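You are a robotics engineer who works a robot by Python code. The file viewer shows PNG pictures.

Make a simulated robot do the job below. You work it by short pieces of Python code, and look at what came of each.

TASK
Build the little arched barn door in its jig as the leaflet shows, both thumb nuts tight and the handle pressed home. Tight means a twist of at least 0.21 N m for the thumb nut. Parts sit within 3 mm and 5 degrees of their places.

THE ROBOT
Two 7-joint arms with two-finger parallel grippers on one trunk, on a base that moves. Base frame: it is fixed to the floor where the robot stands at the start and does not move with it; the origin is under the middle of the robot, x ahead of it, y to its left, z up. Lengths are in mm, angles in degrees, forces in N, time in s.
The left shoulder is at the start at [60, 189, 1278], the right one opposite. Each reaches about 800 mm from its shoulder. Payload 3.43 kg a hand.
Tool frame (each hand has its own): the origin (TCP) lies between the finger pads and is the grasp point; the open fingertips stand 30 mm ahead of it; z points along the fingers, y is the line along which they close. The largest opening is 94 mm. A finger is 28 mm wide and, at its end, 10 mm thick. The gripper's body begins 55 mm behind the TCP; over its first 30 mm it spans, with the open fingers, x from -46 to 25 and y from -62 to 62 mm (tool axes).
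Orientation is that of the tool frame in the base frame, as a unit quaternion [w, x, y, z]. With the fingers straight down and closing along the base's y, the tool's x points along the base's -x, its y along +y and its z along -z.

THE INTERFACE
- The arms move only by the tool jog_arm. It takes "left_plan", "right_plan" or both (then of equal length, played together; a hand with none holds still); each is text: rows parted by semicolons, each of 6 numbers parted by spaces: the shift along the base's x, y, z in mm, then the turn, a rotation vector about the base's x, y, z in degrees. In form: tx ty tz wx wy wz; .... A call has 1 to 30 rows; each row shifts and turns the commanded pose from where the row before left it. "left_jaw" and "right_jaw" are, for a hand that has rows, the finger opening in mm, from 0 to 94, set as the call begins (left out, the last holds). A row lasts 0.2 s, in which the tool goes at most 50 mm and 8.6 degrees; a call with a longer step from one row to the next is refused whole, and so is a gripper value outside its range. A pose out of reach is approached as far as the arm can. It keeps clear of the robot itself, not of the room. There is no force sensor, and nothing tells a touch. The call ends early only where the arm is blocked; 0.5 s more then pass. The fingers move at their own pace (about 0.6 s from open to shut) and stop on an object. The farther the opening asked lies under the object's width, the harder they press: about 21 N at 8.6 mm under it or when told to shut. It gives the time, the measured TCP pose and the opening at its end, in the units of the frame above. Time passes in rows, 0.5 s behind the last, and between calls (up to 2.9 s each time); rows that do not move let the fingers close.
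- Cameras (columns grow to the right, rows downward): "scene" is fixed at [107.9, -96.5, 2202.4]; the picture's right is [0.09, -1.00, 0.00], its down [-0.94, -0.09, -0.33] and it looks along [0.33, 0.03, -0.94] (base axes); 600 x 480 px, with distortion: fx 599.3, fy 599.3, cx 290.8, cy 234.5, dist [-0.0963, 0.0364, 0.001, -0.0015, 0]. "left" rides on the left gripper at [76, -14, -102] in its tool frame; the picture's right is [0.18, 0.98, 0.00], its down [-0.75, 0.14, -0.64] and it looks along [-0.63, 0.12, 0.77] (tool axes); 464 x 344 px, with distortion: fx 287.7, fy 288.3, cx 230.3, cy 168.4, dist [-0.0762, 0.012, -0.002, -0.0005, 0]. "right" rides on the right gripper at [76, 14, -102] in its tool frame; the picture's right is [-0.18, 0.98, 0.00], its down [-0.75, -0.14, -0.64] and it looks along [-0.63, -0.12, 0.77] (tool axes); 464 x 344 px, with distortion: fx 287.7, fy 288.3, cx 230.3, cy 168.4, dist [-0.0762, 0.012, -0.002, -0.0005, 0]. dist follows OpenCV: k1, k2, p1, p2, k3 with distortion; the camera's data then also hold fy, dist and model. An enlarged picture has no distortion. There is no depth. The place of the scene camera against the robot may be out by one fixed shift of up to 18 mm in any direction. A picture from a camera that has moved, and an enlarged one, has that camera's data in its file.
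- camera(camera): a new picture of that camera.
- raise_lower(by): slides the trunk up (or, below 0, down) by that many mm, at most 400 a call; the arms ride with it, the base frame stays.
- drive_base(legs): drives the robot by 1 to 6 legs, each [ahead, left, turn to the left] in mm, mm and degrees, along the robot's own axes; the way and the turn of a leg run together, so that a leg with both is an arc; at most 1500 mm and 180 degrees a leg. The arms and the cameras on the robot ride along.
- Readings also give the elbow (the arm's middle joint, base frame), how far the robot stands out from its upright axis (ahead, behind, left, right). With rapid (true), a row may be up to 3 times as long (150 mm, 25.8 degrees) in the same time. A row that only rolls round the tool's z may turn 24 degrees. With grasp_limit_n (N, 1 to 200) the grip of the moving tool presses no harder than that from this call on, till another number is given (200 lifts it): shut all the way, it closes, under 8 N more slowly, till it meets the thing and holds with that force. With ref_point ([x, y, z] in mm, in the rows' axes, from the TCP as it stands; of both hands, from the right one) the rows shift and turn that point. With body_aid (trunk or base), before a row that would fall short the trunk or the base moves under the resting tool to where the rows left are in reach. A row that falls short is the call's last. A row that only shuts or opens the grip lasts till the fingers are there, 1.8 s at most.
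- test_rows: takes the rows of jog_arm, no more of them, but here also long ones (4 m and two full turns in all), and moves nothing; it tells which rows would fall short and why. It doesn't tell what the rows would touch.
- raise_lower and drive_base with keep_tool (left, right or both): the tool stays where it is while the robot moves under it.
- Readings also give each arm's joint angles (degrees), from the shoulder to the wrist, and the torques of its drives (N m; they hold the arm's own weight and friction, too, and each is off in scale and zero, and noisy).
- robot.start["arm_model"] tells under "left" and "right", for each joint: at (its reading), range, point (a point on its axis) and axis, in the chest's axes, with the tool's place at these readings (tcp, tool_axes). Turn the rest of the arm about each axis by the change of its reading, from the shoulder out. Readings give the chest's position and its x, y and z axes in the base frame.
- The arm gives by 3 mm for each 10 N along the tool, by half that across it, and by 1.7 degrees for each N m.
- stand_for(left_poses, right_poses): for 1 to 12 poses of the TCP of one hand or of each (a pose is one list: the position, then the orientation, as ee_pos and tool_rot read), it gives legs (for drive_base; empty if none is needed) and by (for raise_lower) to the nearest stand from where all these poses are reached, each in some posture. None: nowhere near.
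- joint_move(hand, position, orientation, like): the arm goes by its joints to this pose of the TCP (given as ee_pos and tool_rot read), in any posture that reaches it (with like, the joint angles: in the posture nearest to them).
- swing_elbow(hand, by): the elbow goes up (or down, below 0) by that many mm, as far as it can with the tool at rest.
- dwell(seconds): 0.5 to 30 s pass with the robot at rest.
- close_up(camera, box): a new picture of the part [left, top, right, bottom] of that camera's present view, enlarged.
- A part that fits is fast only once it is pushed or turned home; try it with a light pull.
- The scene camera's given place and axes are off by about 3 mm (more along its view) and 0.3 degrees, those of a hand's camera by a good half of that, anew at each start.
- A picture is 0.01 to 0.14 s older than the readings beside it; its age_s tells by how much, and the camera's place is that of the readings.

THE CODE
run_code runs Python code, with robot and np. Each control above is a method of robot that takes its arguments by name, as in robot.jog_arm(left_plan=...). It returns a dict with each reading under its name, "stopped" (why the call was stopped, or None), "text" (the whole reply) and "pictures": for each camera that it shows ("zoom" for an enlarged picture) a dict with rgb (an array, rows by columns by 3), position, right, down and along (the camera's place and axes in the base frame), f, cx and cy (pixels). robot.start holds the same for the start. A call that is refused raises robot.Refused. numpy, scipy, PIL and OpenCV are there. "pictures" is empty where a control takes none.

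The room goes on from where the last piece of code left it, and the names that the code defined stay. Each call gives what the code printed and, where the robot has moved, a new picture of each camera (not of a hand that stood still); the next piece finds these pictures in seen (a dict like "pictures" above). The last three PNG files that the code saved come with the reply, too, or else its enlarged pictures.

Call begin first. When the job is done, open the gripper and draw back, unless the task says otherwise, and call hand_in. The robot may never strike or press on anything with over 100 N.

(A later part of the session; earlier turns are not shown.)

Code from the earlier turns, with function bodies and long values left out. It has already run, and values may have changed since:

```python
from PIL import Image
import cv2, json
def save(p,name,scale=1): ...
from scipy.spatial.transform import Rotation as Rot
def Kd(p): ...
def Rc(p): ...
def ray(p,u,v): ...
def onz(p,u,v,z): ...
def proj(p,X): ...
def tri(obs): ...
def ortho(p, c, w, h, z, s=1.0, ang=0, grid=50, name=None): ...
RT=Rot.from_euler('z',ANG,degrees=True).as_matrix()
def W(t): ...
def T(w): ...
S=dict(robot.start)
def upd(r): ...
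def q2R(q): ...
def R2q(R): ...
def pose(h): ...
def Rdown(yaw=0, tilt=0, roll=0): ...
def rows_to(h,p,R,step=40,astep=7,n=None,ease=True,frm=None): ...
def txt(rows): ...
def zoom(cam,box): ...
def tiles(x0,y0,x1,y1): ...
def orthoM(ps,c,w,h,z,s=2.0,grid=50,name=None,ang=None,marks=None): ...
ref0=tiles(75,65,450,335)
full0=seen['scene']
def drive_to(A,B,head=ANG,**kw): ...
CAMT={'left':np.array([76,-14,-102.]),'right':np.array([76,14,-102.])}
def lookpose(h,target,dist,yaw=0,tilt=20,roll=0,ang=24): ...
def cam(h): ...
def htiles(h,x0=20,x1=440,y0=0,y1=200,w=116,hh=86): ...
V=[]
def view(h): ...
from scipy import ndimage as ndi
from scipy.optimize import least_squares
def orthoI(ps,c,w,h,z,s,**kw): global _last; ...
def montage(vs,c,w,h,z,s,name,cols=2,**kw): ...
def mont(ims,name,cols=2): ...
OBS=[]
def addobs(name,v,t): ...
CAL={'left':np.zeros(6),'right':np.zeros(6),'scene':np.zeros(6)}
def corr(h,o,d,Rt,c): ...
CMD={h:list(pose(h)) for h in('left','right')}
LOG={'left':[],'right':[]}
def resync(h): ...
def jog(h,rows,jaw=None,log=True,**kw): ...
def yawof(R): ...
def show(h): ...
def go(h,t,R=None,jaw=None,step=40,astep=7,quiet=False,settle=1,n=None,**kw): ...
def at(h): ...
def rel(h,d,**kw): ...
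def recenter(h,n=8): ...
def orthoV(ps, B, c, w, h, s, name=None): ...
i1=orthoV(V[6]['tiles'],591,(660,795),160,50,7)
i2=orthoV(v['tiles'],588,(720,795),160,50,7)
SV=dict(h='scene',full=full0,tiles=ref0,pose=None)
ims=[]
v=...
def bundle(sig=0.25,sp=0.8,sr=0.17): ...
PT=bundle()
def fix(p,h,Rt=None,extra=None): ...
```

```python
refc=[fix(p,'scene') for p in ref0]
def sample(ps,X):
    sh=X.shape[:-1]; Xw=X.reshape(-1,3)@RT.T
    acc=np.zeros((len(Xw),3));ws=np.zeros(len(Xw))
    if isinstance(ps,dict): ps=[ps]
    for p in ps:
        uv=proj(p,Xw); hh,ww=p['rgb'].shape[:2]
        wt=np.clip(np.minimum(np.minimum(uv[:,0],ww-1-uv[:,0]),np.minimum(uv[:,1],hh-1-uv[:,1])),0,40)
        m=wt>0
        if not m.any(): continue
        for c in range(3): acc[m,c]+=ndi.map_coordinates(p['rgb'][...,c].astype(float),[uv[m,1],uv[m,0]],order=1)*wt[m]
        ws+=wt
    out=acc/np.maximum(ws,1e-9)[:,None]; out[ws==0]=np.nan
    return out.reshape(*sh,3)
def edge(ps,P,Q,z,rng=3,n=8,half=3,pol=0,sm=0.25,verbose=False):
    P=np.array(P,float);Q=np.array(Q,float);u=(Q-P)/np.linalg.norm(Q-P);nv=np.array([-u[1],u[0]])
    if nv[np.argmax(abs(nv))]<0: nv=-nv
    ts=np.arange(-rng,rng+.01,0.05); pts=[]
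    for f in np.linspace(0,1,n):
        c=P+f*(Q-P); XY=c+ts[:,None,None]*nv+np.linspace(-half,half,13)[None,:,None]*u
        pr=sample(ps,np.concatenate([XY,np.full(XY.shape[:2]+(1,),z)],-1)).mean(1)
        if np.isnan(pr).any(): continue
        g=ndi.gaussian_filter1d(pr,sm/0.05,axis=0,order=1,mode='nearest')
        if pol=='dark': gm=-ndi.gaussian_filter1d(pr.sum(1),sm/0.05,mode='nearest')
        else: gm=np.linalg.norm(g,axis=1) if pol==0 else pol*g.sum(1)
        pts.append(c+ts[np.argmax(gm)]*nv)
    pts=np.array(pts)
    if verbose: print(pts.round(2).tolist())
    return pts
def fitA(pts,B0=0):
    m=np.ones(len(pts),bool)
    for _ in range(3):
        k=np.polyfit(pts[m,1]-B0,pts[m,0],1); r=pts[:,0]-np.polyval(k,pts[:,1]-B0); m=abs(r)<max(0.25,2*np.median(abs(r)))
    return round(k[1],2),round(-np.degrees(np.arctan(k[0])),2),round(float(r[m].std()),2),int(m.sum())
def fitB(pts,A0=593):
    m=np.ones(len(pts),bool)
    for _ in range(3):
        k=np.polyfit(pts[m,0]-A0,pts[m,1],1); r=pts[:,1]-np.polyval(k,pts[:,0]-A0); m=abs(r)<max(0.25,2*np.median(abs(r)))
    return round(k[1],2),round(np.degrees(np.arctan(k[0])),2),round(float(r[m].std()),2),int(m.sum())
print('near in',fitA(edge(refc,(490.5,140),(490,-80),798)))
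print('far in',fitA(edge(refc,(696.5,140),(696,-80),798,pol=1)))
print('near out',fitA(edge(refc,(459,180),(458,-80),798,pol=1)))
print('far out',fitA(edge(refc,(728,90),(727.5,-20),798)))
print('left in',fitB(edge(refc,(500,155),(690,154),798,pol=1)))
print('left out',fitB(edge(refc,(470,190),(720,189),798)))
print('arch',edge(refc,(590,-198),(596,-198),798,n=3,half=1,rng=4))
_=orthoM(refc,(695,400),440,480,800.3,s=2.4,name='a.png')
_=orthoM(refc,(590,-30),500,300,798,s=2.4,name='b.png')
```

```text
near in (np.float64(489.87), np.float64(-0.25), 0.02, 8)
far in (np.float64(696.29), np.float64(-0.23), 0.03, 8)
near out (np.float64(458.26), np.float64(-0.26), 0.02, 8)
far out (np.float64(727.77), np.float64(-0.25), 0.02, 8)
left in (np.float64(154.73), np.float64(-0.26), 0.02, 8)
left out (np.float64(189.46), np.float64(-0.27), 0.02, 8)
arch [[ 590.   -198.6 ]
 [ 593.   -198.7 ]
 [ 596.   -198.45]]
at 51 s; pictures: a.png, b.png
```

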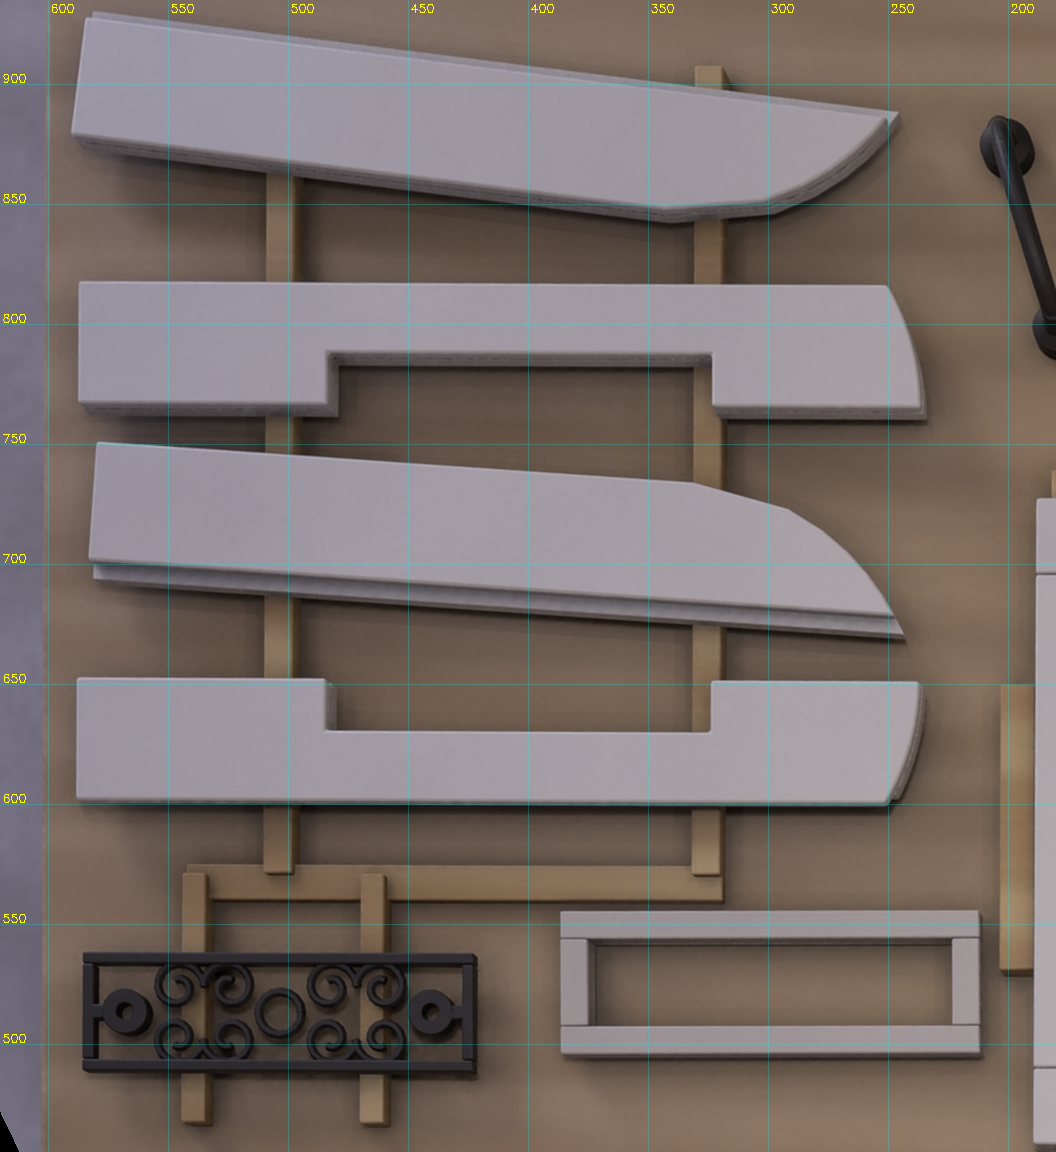

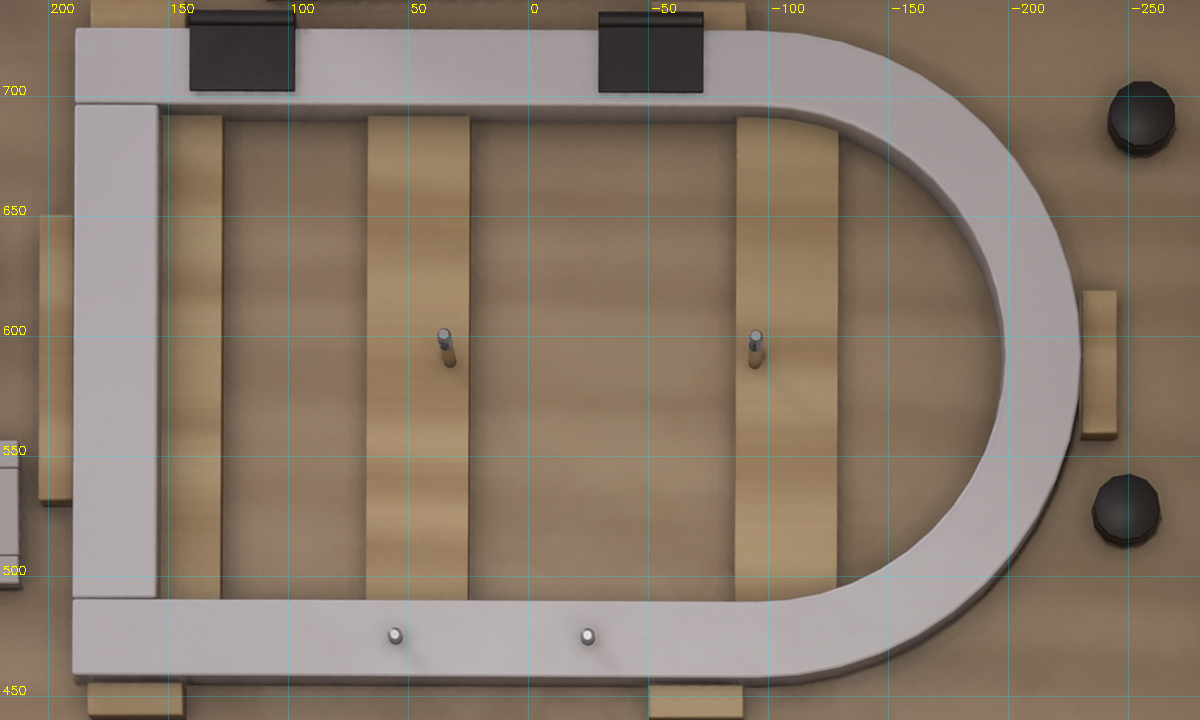

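```python
PTw={k:W(v) for k,v in PT.items()}
ANG=-13.85; RT=Rot.from_euler('z',ANG,degrees=True).as_matrix()
PT={k:T(v) for k,v in PTw.items()}
for k in PT: print(k,PT[k])
def fitA(pts,B0=0):
    m=np.ones(len(pts),bool)
    for _ in range(3):
        k=np.polyfit(pts[m,1]-B0,pts[m,0],1); r=pts[:,0]-np.polyval(k,pts[:,1]-B0); m=abs(r)<max(0.25,2*np.median(abs(r)))
    return np.array([k[1],-np.degrees(np.arctan(k[0])),r[m].std(),m.sum()])
def fitB(pts,A0=593):
    m=np.ones(len(pts),bool)
    for _ in range(3):
        k=np.polyfit(pts[m,0]-A0,pts[m,1],1); r=pts[:,1]-np.polyval(k,pts[:,0]-A0); m=abs(r)<max(0.25,2*np.median(abs(r)))
    return np.array([k[1],np.degrees(np.arctan(k[0])),r[m].std(),m.sum()])
print('near in',fitA(edge(refc,(490,140),(490,-80),798)))
print('far in',fitA(edge(refc,(696.3,140),(696.3,-80),798,pol=1)))
print('left in',fitB(edge(refc,(500,157),(690,157),798,pol=1)))
print('arch',edge(refc,(590,-196),(596,-196),798,n=3,half=1,rng=4)[:,1])
z=800.3
print('P4 near',fitA(edge(refc,(599.5,580),(599.5,265),z,pol=1),420),'far',fitA(edge(refc,(650,580),(650,500),z,pol=-1),420),'notch',fitA(edge(refc,(628,475),(628,335),z,pol=-1),420),'end',fitB(edge(refc,(605,591),(645,591),z,pol=-1),625),'tip',edge(refc,(646,240),(648,240),z,pol=1,n=2,half=.5)[:,1])
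print('P4 notch ends',fitB(edge(refc,(634,487),(645,487),z,pol=1,half=1),640),fitB(edge(refc,(634,326),(645,326),z,pol=-1,half=1),640))
print('P2 far',fitA(edge(refc,(815,580),(815,265),z,pol=-1),420),'near',fitA(edge(refc,(764.5,580),(764.5,500),z,pol=1),420),'notch',fitA(edge(refc,(786,475),(786,335),z,pol=1),420),'end',fitB(edge(refc,(770,591),(810,591),z,pol=-1),790))
print('P3 far',fitA(edge(refc,(748,575),(733,345),z,pol=-1),420),'near top',fitA(edge(refc,(699,580),(679,270),z,pol=1,rng=2),420),'end',fitB(edge(refc,(705,586),(743,583.5),z,pol=-1),724))
print('P3 lip',fitA(edge(refc,(694,580),(674,270),z-6,pol=1,rng=2.5),420))
print('P1 near',fitA(edge(refc,(875,585),(848,360),z,pol=1,rng=2.5),420),'far top',fitA(edge(refc,(924,580),(887,275),z,pol=-1,rng=1.5),420),'lip',fitA(edge(refc,(929,580),(892,275),z-6,pol=-1,rng=1.8),420),'end',fitB(edge(refc,(882,593),(920,588.5),z,pol=-1),900))
_=orthoM(refc,(790,290),140,260,800.3,s=4.5,name='a.png',grid=10)
```

```text
jfi [696.21 157.1  797.94]
jo [490.08 192.07 797.68]
p4fl [650.53 591.02 800.31]
p4n1 [628.93 487.56 799.73]
p4n2 [628.48 326.6  800.34]
p4nl [599.59 590.97 800.35]
pin1 [473.92  57.21 805.52]
pin2 [473.96 -22.92 805.47]
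stud1 [593.05  36.04 821.01]
stud2 [593.01 -91.9  821.22]
near in [489.85   0.     0.02   8.  ]
far in [696.28   0.03   0.03   8.  ]
left in [157.33  -0.01   0.02   8.  ]
arch [-196.   -196.15 -195.95]
P4 near [597.89  -0.     0.06   7.  ] far [650.36  -0.02   0.01   8.  ] notch [628.63  -0.05   0.02   8.  ] end [591.08   0.03   0.02   8.  ] tip [240.15 240.2 ]
P4 notch ends [487.35  -0.95   0.02   8.  ] [326.82  -0.07   0.02   8.  ]
P2 far [815.34  -0.04   0.05   8.  ] near [764.45  -0.15   0.04   8.  ] notch [786.06   0.01   0.03   8.  ] end [591.   0.   0.   8.]
P3 far [738.21  -3.68   0.03   8.  ] near top [688.38  -3.68   0.03   8.  ] end [584.89  -3.73   0.02   8.  ]
P3 lip [683.19  -3.66   0.02   8.  ]
P1 near [855.65  -7.24   0.28   6.  ] far top [905.06  -6.91   0.03   8.  ] lip [911.02  -6.9    0.04   8.  ] end [591.73  -6.89   0.02   8.  ]
at 51 s; pictures: a.png
```

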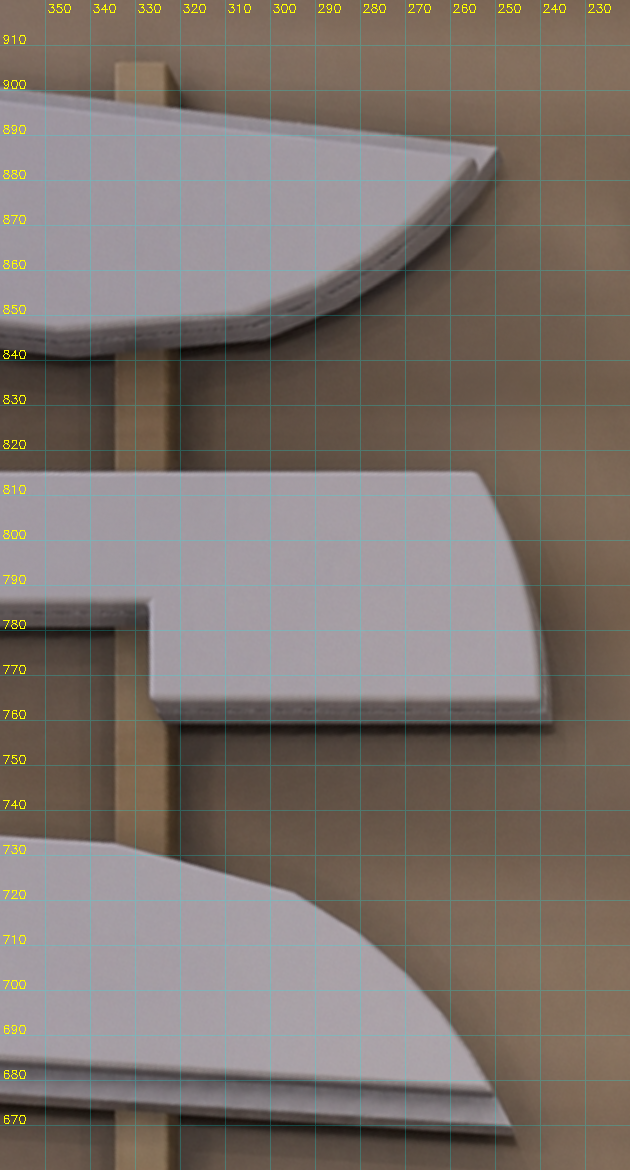

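```python
go('left',[640,600,930],Rdown(-90))
FG={}
ims=[]
for j in (94,50,0):
    jog('left',[np.zeros(6)]*5,jaw=j); pp,R=pose('left')
    f=cam('left'); tl=htiles('left',80,390,40,200,80,60)
    FG[j]=dict(full=f,tiles=tl,open=S['left_opening'],pose=(pp,R)); print(j,S['left_opening'])
# nominal camera in tool frame
RCT={}
for h in('left',):
    Ms=[Rot.from_matrix(v['pose'][1].T@Rc(v['full'])) for v in V if v['h']==h]
    RCT[h]=Rot.concatenate(Ms).mean().as_matrix(); print(RCT[h].round(4).tolist())
def intool(v,h):
    # pictures expressed in the tool frame, using the nominal mount (plus CAL)
    Rf=Rc(v['full']); c=CAL[h]; M=Rot.from_rotvec(c[3:],degrees=True).as_matrix()@RCT[h]@Rf.T; out=[]
    for p in v['tiles']:
        q=dict(p); q['position']=CAMT[h]+c[:3]
        for k in('right','down','along'): q[k]=M@np.array(p[k])
        out.append(q)
    return out
for j in FG:
    ims.append(orthoI(intool(FG[j],'left'),(0,0),130,50,30,8,grid=10,ang=0))
mont(ims,'a.png',1)
```

```text
left cmd [640. 600. 930.] -90.0 err [-1.68 -1.19 -0.7   0.21  0.27  0.46] open 93.8 q [28.3, 52.4, 12.6, 72.9, -0.4, 42.2, -117.9]
94 93.8
50 50.4
0 0.0
[[0.1846, -0.754, -0.6305], [0.9828, 0.1416, 0.1185], [-0.0001, -0.6415, 0.7671]]
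at 56 s; pictures: scene, left, a.png
```

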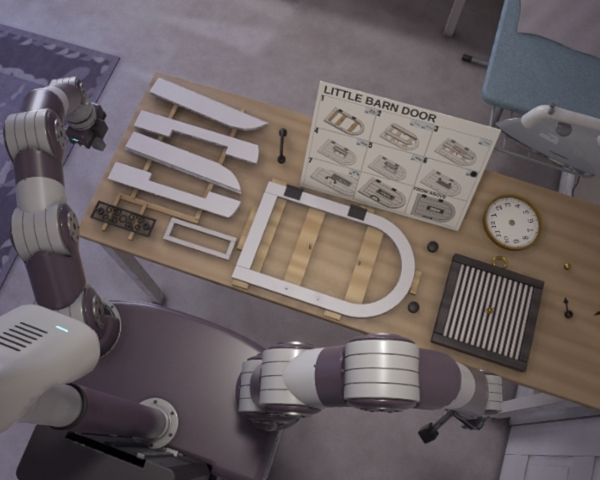

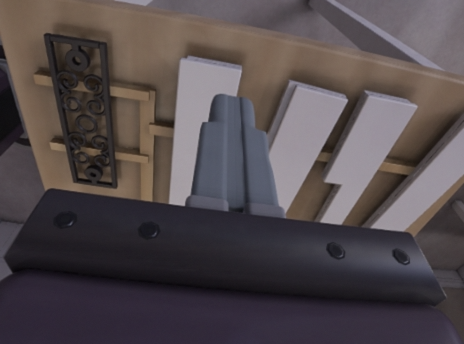

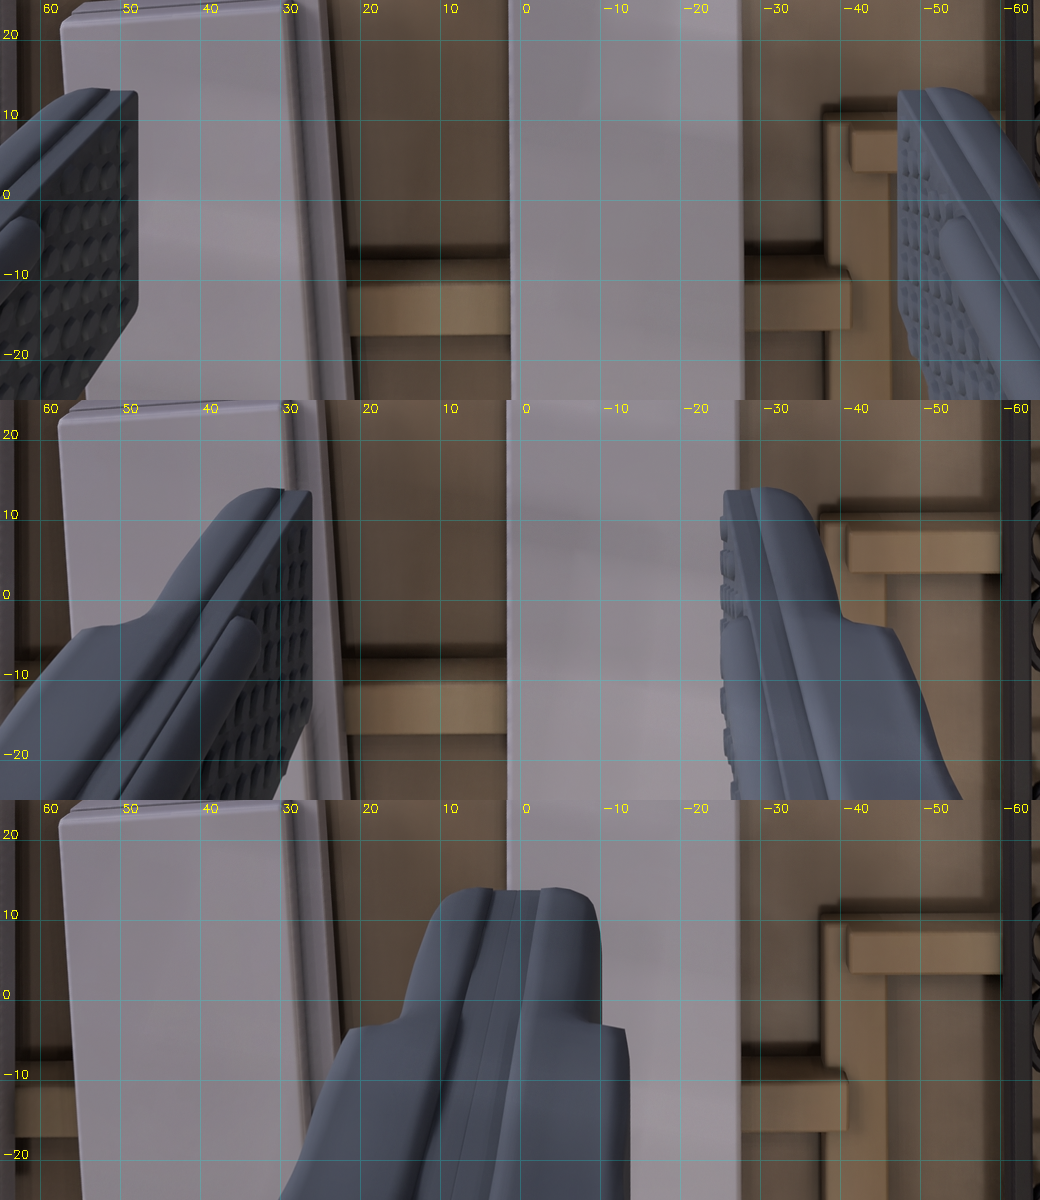

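```python
CAL['left'][1]-=0.3
def asat(f,tl,h,p,R):
    Rf=Rc(f); c=CAL[h]; M=R@Rot.from_rotvec(c[3:],degrees=True).as_matrix()@RCT[h]@Rf.T; out=[]
    for t in tl:
        q=dict(t); q['position']=p+R@(CAMT[h]+c[:3])
        for k in('right','down','along'): q[k]=M@np.array(t[k])
        out.append(q)
    return out
def snap(h,box=(60,410,0,210),w=116,hh=86):
    f=cam(h); tl=htiles(h,*box,w,hh); return asat(f,tl,h,*CMD[h])
def sc(c,w,h,z):
    # corrected scene tiles that cover a table rectangle
    cs=[W([c[0]+a*h/2,c[1]+b*w/2,z]) for a in(-1,1) for b in(-1,1)]
    uv=proj(fix(full0,'scene'),cs); x0,y0=uv.min(0)-2; x1,y1=uv.max(0)+2
    xs=np.linspace(x0,max(x0,x1-100),int(np.ceil(max(0,x1-x0-100)/92))+1); ys=np.linspace(y0,max(y0,y1-80),int(np.ceil(max(0,y1-y0-80)/72))+1)
    return [fix(zoom('scene',[x,y,x+100,y+80]),'scene') for y in ys for x in xs]
recenter('left',5)
go('left',[711.4,430.6,900],Rdown(-93.68),jaw=80)
go('left',[711.4,430.6,840],step=20,settle=2)
s=snap('left')
_=orthoM(s,(711,420),160,160,800.3,s=6,name='a.png',grid=10)
print('far',fitA(edge(s,(741,465),(735,375),800.3,pol=-1,rng=4),430.6),'lip',fitA(edge(s,(686,465),(680,375),794.3,pol=1,rng=4),430.6))
```

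```text
recentred [-1.52 -0.99 -0.18  0.22  0.39  0.32]
left cmd [711.4 430.6 900. ] -93.7 err [ 3.54 -2.61  1.5  -0.06 -0.25 -0.29] open 79.8 q [7.1, 59.5, 11.6, 65.4, 0.1, 43.2, -101.5]
left cmd [711.4 430.6 840. ] -93.7 err [ 2.67 -1.59  2.8  -0.    0.   -0.45] open 79.8 q [7.2, 67.8, 12.2, 60.1, 0.0, 39.8, -101.6]
far [735.38  -3.34   0.02   8.  ] lip [681.17  -3.27   0.04   8.  ]
at 59 s; pictures: scene, left, a.png
```

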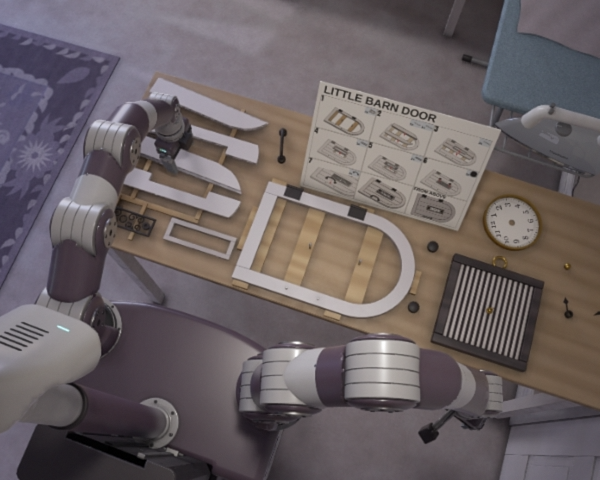

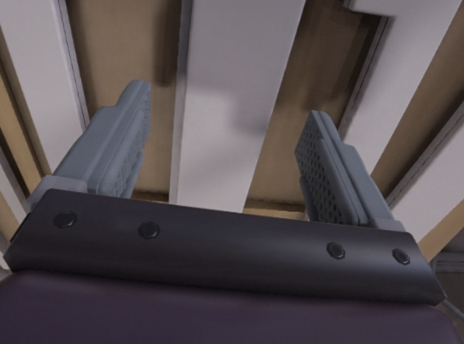

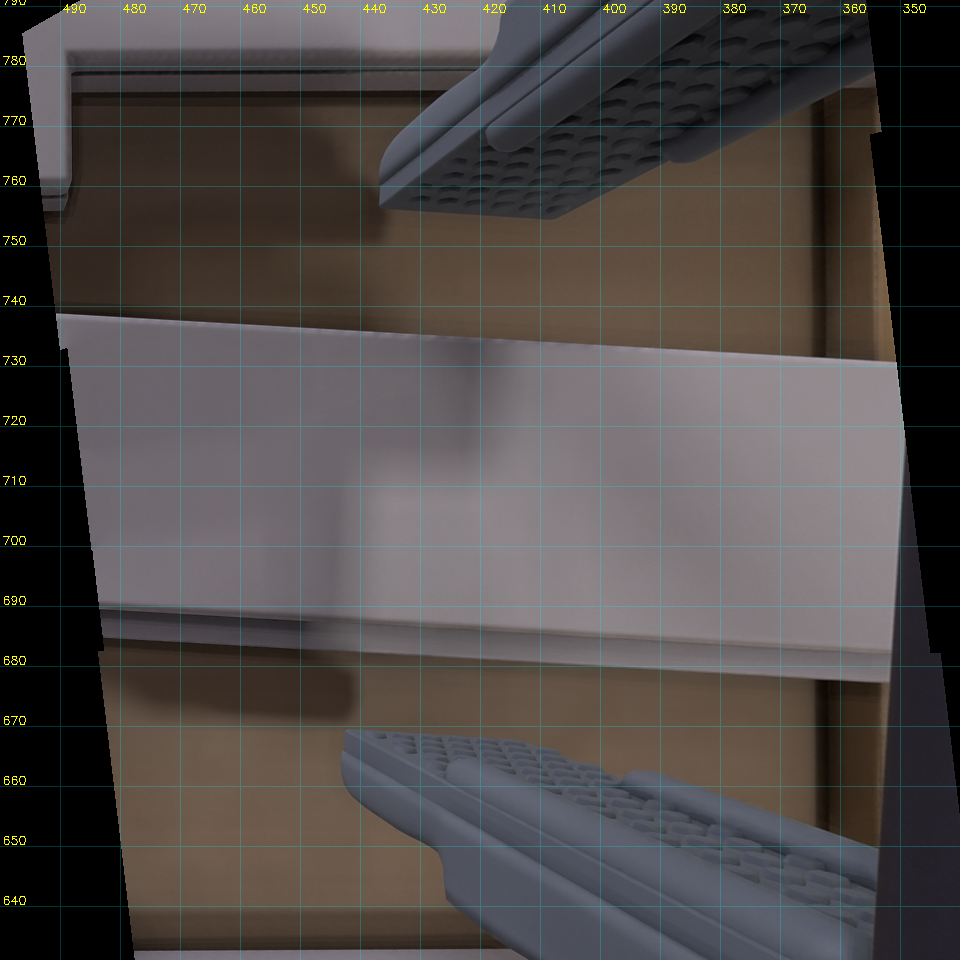

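```python
go('left',[708.4,432,815],Rdown(-93.3),step=8,settle=2)
def grip(h,jaw,n=4,**kw):
    r=jog(h,[np.zeros(6)]*n,jaw=jaw,log=False,**kw); show(h); return r
grip('left',62,2)
grip('left',0,6,grasp_limit_n=20)
s=snap('left')
_=orthoM(s,(708,430),140,120,798,s=7,name='a.png',grid=10)
print('far',fitA(edge(s,(738.5,480),(737,455),798,pol=-1,rng=4),432),'lip',fitA(edge(s,(684,480),(682,455),792,pol=1,rng=4),432))
print(S['left_joint torques'])
```

```text
left cmd [708.4 432.  815. ] -93.3 err [ 1.8   0.58  3.2  -0.02  0.16 -0.25] open 79.8 q [7.6, 71.2, 12.5, 58.0, 0.0, 38.3, -101.4]
left cmd [708.4 432.  815. ] -93.3 err [ 1.07  1.43  1.5   0.22  0.26 -0.25] open 62.1 q [7.6, 71.5, 12.3, 57.7, -0.1, 38.5, -101.4]
left cmd [708.4 432.  815. ] -93.3 err [ 2.11  0.15  1.4   0.09 -0.08 -0.09] open 55.2 q [7.5, 71.1, 12.7, 58.2, -0.2, 37.8, -101.2]
far [736.15  -3.32   0.01   8.  ] lip [680.55  -3.52   0.01   8.  ]
[0.38, -20.65, -10.99, -5.29, -0.01, -0.06, -0.03]
at 63 s; pictures: scene, left, a.png
```

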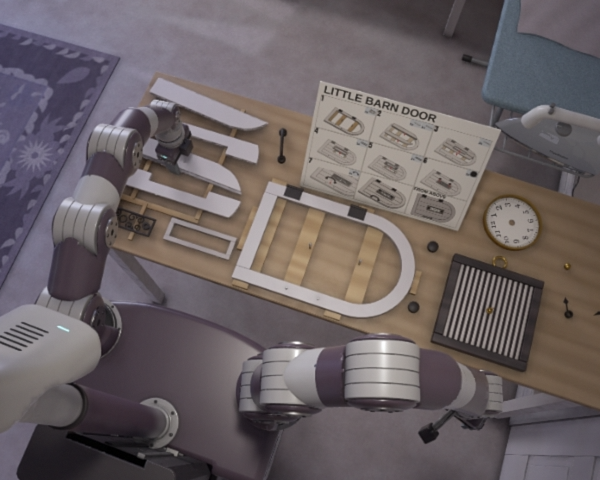

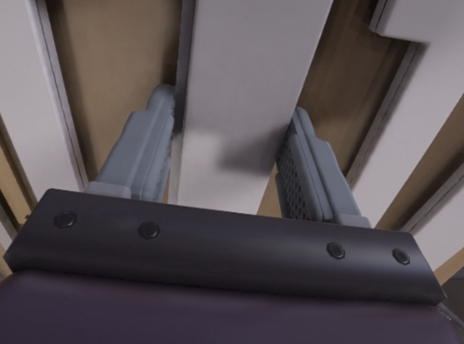

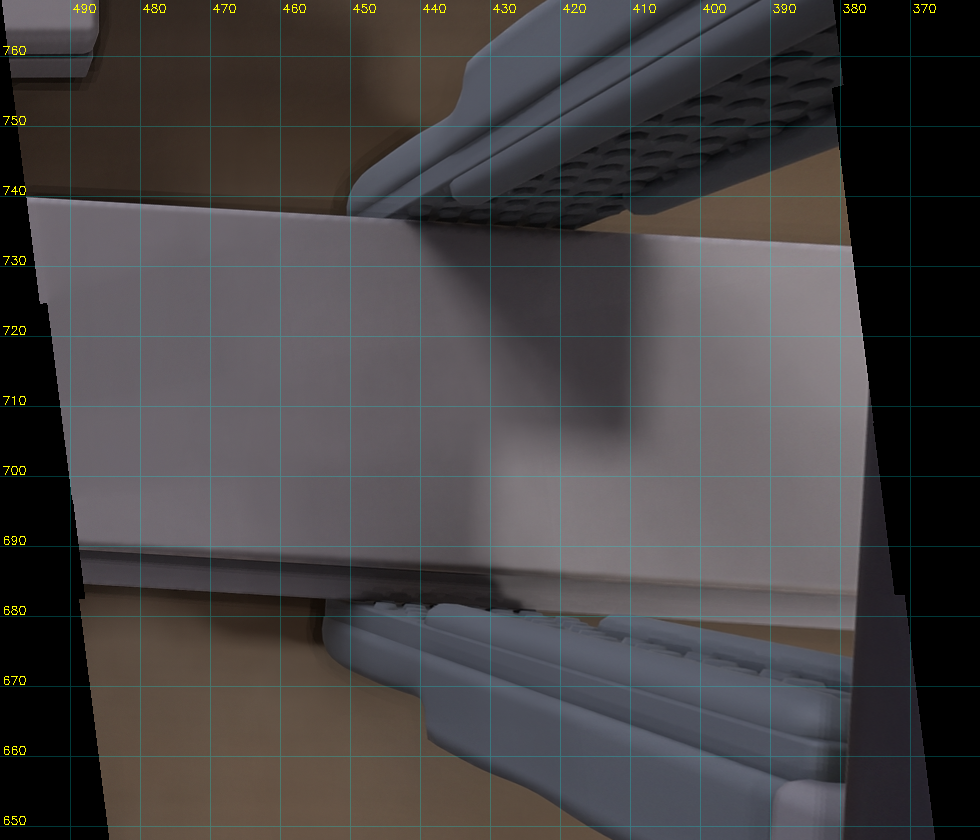

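```python
rel('left',[0,0,20],step=7)
rel('left',[0,0,60],step=20)
go('left',[640,330,900],Rdown(-90),step=25)
def drive(A,B):
    r=drive_to(A,B); upd(robot.dwell(seconds=1))
    for h in CMD: resync(h); show(h)
drive(155,60)
```

```text
left cmd [708.4 432.  835. ] -93.3 err [ 2.41  2.69  1.7   0.09 -0.08 -0.09] open 55.2 q [7.6, 68.0, 12.8, 60.3, -0.3, 38.7, -101.2]
left cmd [708.4 432.  895. ] -93.3 err [ 3.25  0.12  0.9   0.09 -0.08 -0.09] open 55.2 q [7.5, 59.4, 12.7, 65.4, -0.2, 42.4, -101.1]
left cmd [640. 330. 900.] -90.0 err [ 0.26  1.51  0.4   0.21  0.27 -0.28] open 55.2 q [-4.6, 44.5, 21.8, 84.4, -0.2, 29.4, -85.7]
base [154.94  53.75   0.  ] -13.5
left cmd [647.68 213.24 901.4 ] -90.1 err [ 0.26  1.51  0.4   0.21  0.27 -0.28] open 55.2 q [-4.6, 44.4, 21.8, 84.4, -0.2, 29.3, -85.7]
right cmd [ 309.43 -446.72 1049.6 ] -19.9 err None open 94.3 q [74.4, 13.0, 15.9, 116.1, 0.3, 35.0, -54.3]
at 69 s; pictures: scene, right, left
```

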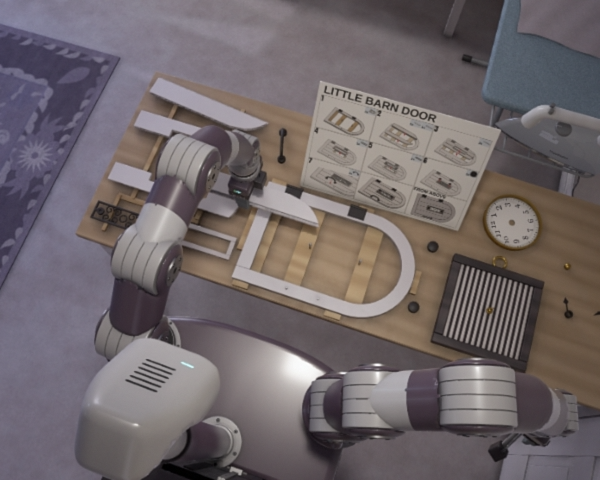

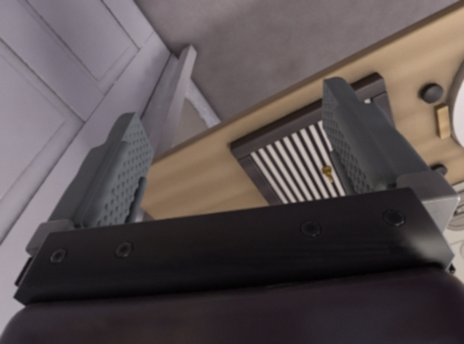

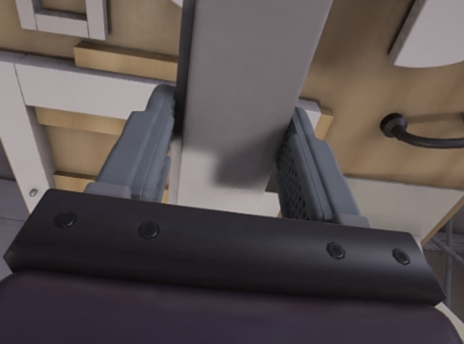

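```python
go('left',[651,1,900],Rdown(-90),step=25)
go('left',[651,1,840],step=15,settle=2)
t=sc((620,-20),440,200,815)
e=np.mean(LOG['left'][-2:],0); zt=840+e[2]-16.3; print(zt)
_=orthoM(t,(620,-20),440,240,zt,s=2.6,name='a.png',grid=10)
s=snap('left')
_=orthoM(s,(640,0),200,160,798,s=4,name='b.png',grid=10)
```

```text
left cmd [651.   1. 900.] -90.0 err [ 2.03 -2.42 -1.2   0.09 -0.07  0.04] open 55.2 q [-29.6, 56.9, 14.5, 67.1, 0.1, 41.3, -60.9]
left cmd [651.   1. 840.] -90.0 err [ 0.42 -2.61 -3.6   0.09 -0.07  0.04] open 55.2 q [-29.7, 65.6, 15.3, 61.7, 0.0, 37.3, -60.9]
821.3019999999997
at 73 s; pictures: scene, left, a.png, b.png
```

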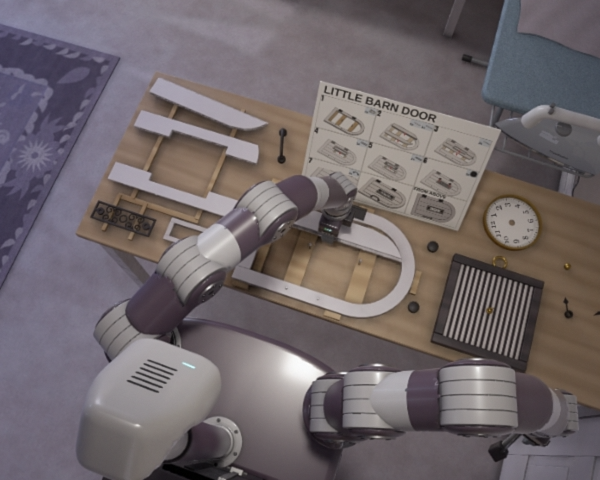

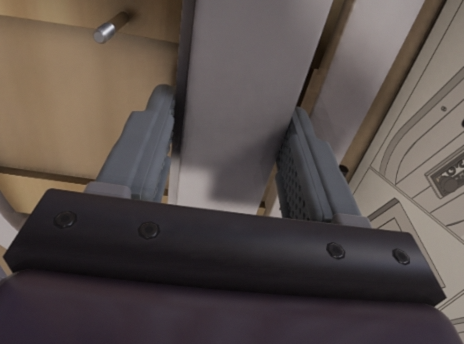

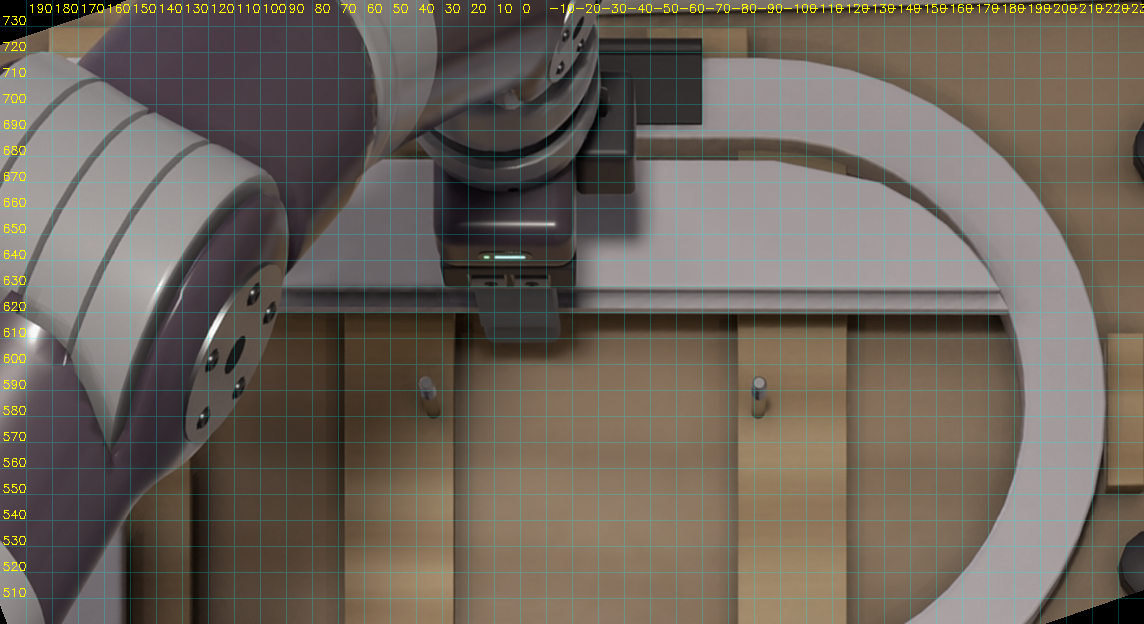

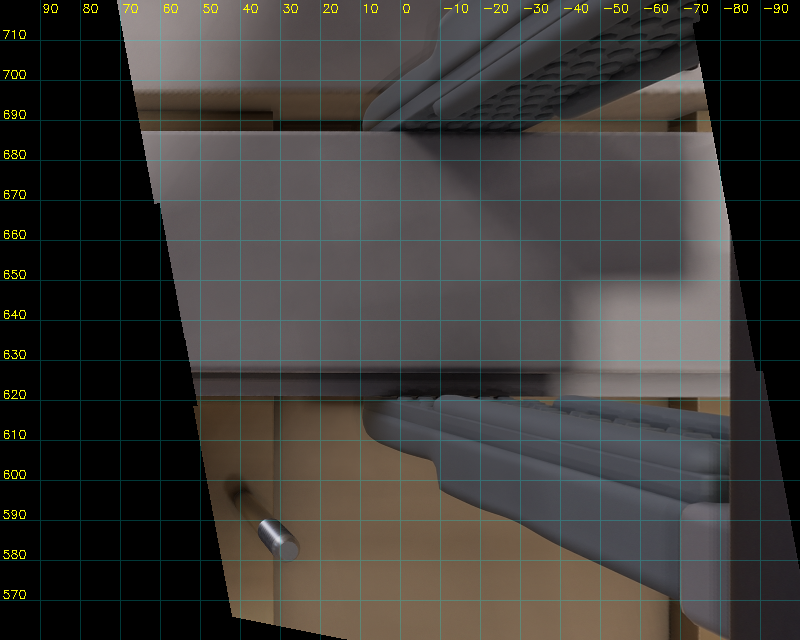

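```python
def tq(h,n=1):
    a=[S[h+'_joint torques']]
    for _ in range(n-1): upd(robot.dwell(seconds=0.5)); a.append(S[h+'_joint torques'])
    return np.mean(a,0)
def steps(h,d,n,thr=None,j=1,settle=1):
    t0=tq(h); print('   start',at(h),t0)
    for i in range(n):
        r=rel(h,d,quiet=True,settle=settle,log=False); t=tq(h)
        print('  ',at(h),'err',S[h+'_err'][:3],'dT',t-t0)
        if r.get('short') or (thr and abs(t[j]-t0[j])>thr): break
rel('left',[0,-1.5,-8],step=5)
steps('left',[0,0,-3],4,thr=2)
```

```text
left cmd [651.   -0.5 832. ] -90.0 err [ 1.39 -1.69 -1.6  -0.    0.    0.04] open 55.2 q [-29.8, 66.7, 15.2, 60.8, 0.0, 37.2, -60.7]
   start [651.   -0.5 832. ] [  0.16 -21.1  -10.82  -4.94  -0.01  -0.09  -0.03]
   [651.   -0.5 829. ] err [-0.13 -1.76 -2.4 ] dT [ 0.13  0.22  0.07 -0.1   0.01  0.01  0.  ]
   [651.   -0.5 826. ] err [ 0.13 -1.18 -1.1 ] dT [-0.02  0.66  0.   -0.25 -0.02  0.    0.01]
   [651.   -0.5 823. ] err [-0.28 -2.   -1.6 ] dT [ 0.14  0.18  0.26  0.06  0.01 -0.02  0.  ]
   [651.   -0.5 820. ] err [ 0.3  -2.27 -2.3 ] dT [ 0.53  1.12 -0.27 -0.49  0.04  0.18 -0.04]
at 76 s; pictures: scene, left
```

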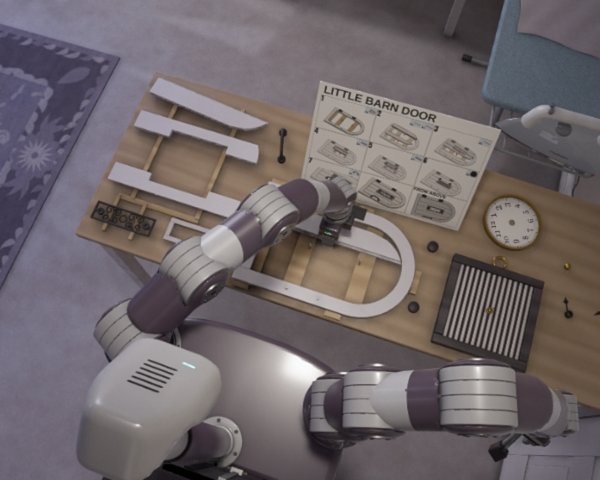

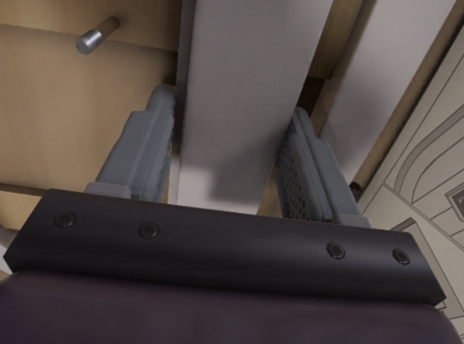

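```python
t=sc((620,-60),340,200,800)
_=orthoM(t,(640,-80),300,160,800,s=4,name='a.png',grid=20)
s=snap('left')
_=orthoM(s,(650,0),180,150,801,s=5,name='b.png',grid=10)
print(tq('left',3))
```

```text
[  0.48 -20.28 -10.96  -5.25   0.01   0.03  -0.04]
at 77 s; pictures: scene, a.png, b.png
```

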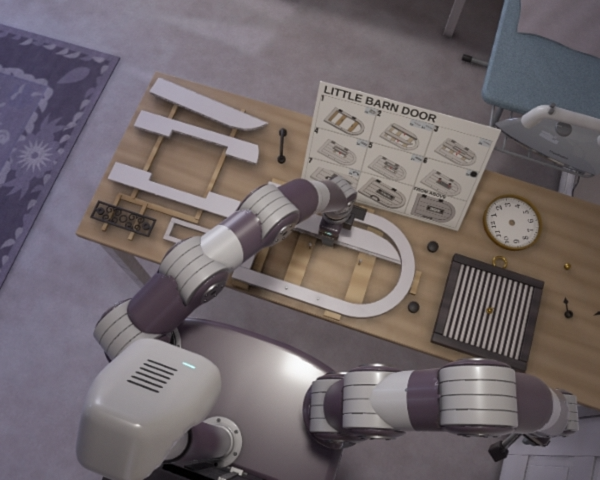

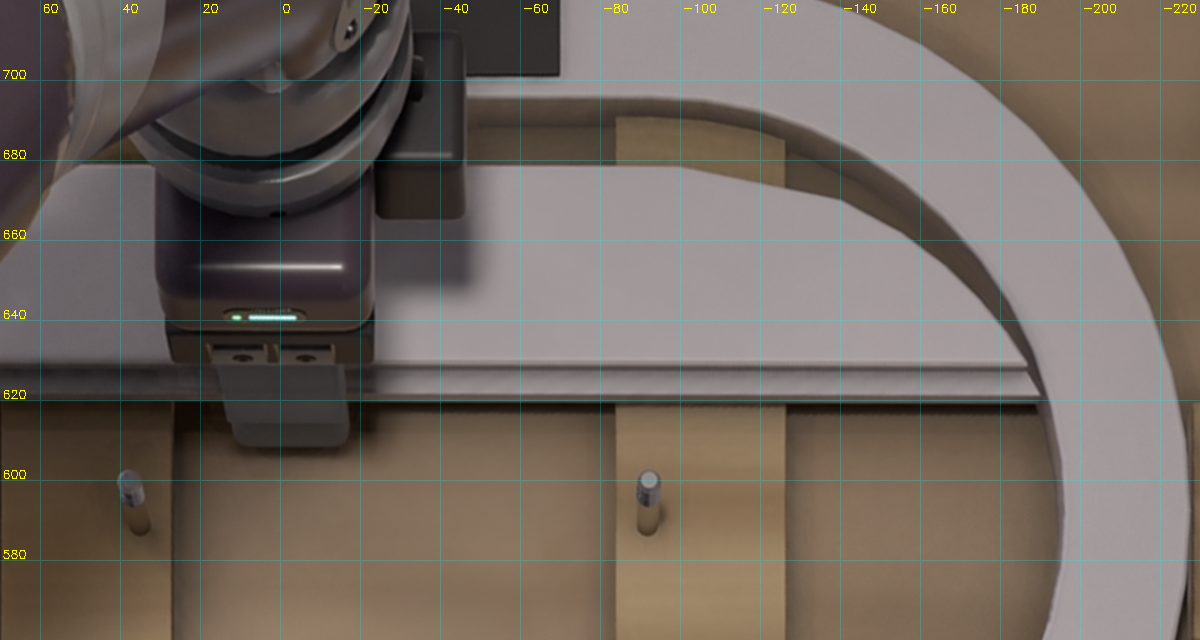

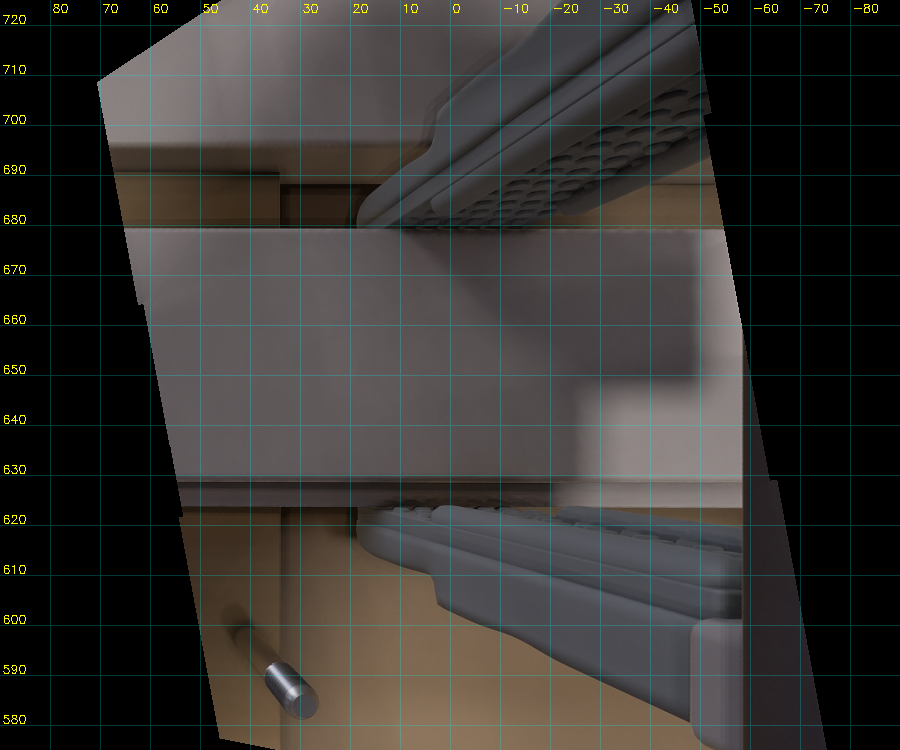

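```python
rel('left',[0,0,2])
steps('left',[0,2.7,0],2)
t=sc((620,-160),100,100,802)
_=orthoM(t,(630,-170),80,60,802,s=10,name='a.png',grid=10)
steps('left',[0,0,-1.5],4,thr=2.5)
t=sc((620,-160),100,100,802)
_=orthoM(t,(630,-170),80,60,798,s=10,name='b.png',grid=10)
```

```text
left cmd [651.   -0.5 822. ] -90.0 err [ 0.61 -3.95 -2.5   0.09 -0.07  0.04] open 55.2 q [-29.9, 68.5, 15.0, 59.5, 0.0, 36.9, -60.6]
   start [651.   -0.5 822. ] [  0.02 -20.83 -10.64  -4.99  -0.02  -0.09   0.  ]
   [651.    2.2 822. ] err [ 0.19 -2.43 -1.6 ] dT [ 0.36  0.56 -0.37 -0.2  -0.03  0.22  0.01]
   [651.    4.9 822. ] err [ 0.07 -2.99 -1.7 ] dT [ 0.37  0.31 -0.3  -0.07 -0.02  0.18  0.  ]
   start [651.    4.9 822. ] [  0.39 -20.52 -10.94  -5.06  -0.04   0.09   0.  ]
   [651.    4.9 820.5] err [-0.77 -1.65 -2.9 ] dT [-0.26 -0.48  0.22  0.11  0.01 -0.16 -0.02]
   [651.    4.9 819. ] err [-0.23 -0.9  -1.9 ] dT [ 0.09 -0.54  0.29  0.1   0.03 -0.2  -0.02]
   [651.    4.9 817.5] err [ 0.01 -0.64 -0.9 ] dT [ 0.05 -0.36  0.37  0.24  0.02 -0.2  -0.03]
   [651.    4.9 816. ] err [-0.17 -3.26 -1.3 ] dT [-0.19  0.37 -0.08 -0.18  0.06 -0.06 -0.06]
at 81 s; pictures: scene, left, a.png, b.png
```

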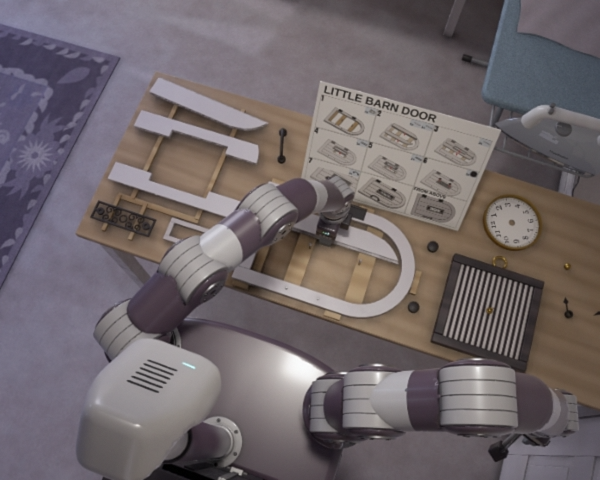

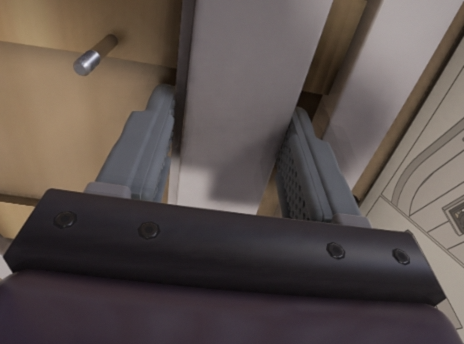

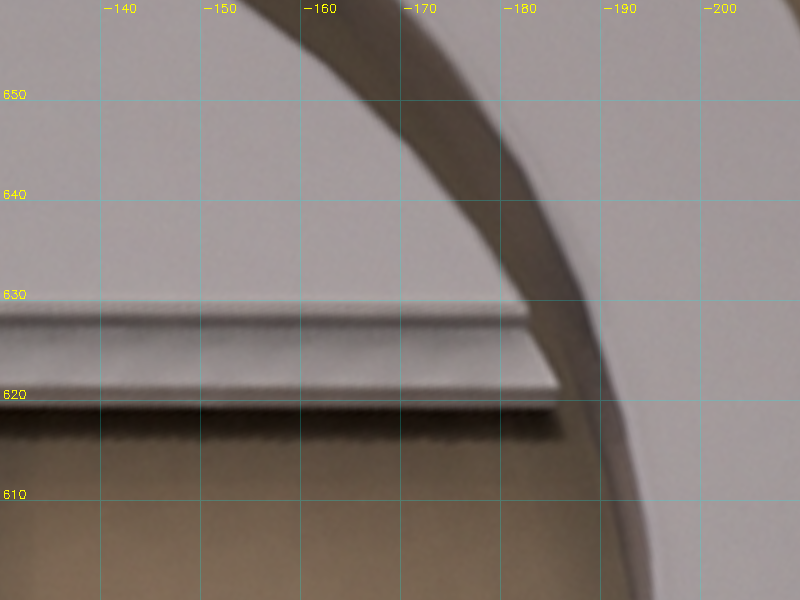

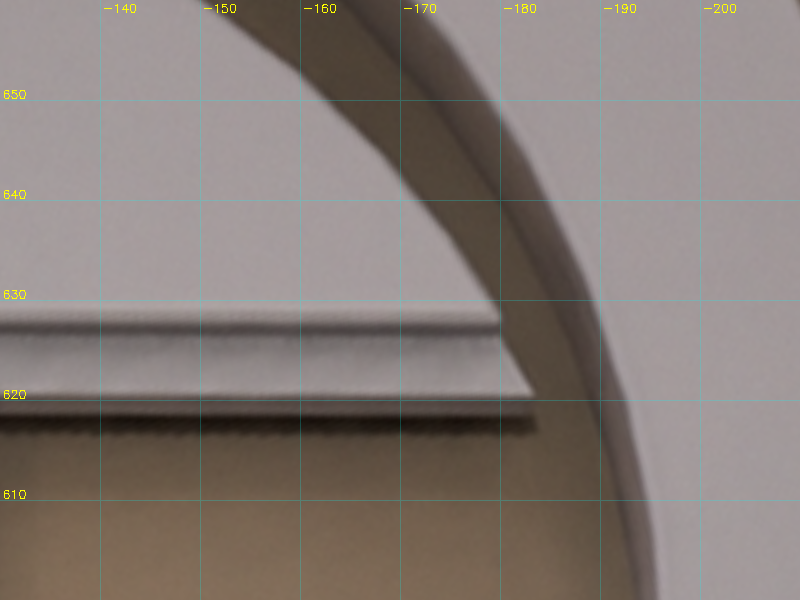

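```python
steps('left',[0,0,-1],3,thr=1.5)
t=sc((620,-160),100,100,802)
_=orthoM(t,(630,-170),80,60,798,s=10,name='b.png',grid=10)
```

```text
start [651.    4.9 816. ] [  0.2  -20.15 -11.02  -5.24   0.02   0.03  -0.06]
   [651.    4.9 815. ] err [-0.17 -3.26 -0.2 ] dT [ 0.22 -0.14  0.29  0.17 -0.02 -0.1   0.02]
   [651.    4.9 814. ] err [ 0.2  -2.24 -0.1 ] dT [ 0.1   0.98  0.87  0.35  0.05 -0.32 -0.02]
   [651.    4.9 813. ] err [ 0.29 -2.21  0.8 ] dT [ 0.45  1.92  1.66  0.65 -0.12 -0.5   0.01]
at 83 s; pictures: scene, b.png
```

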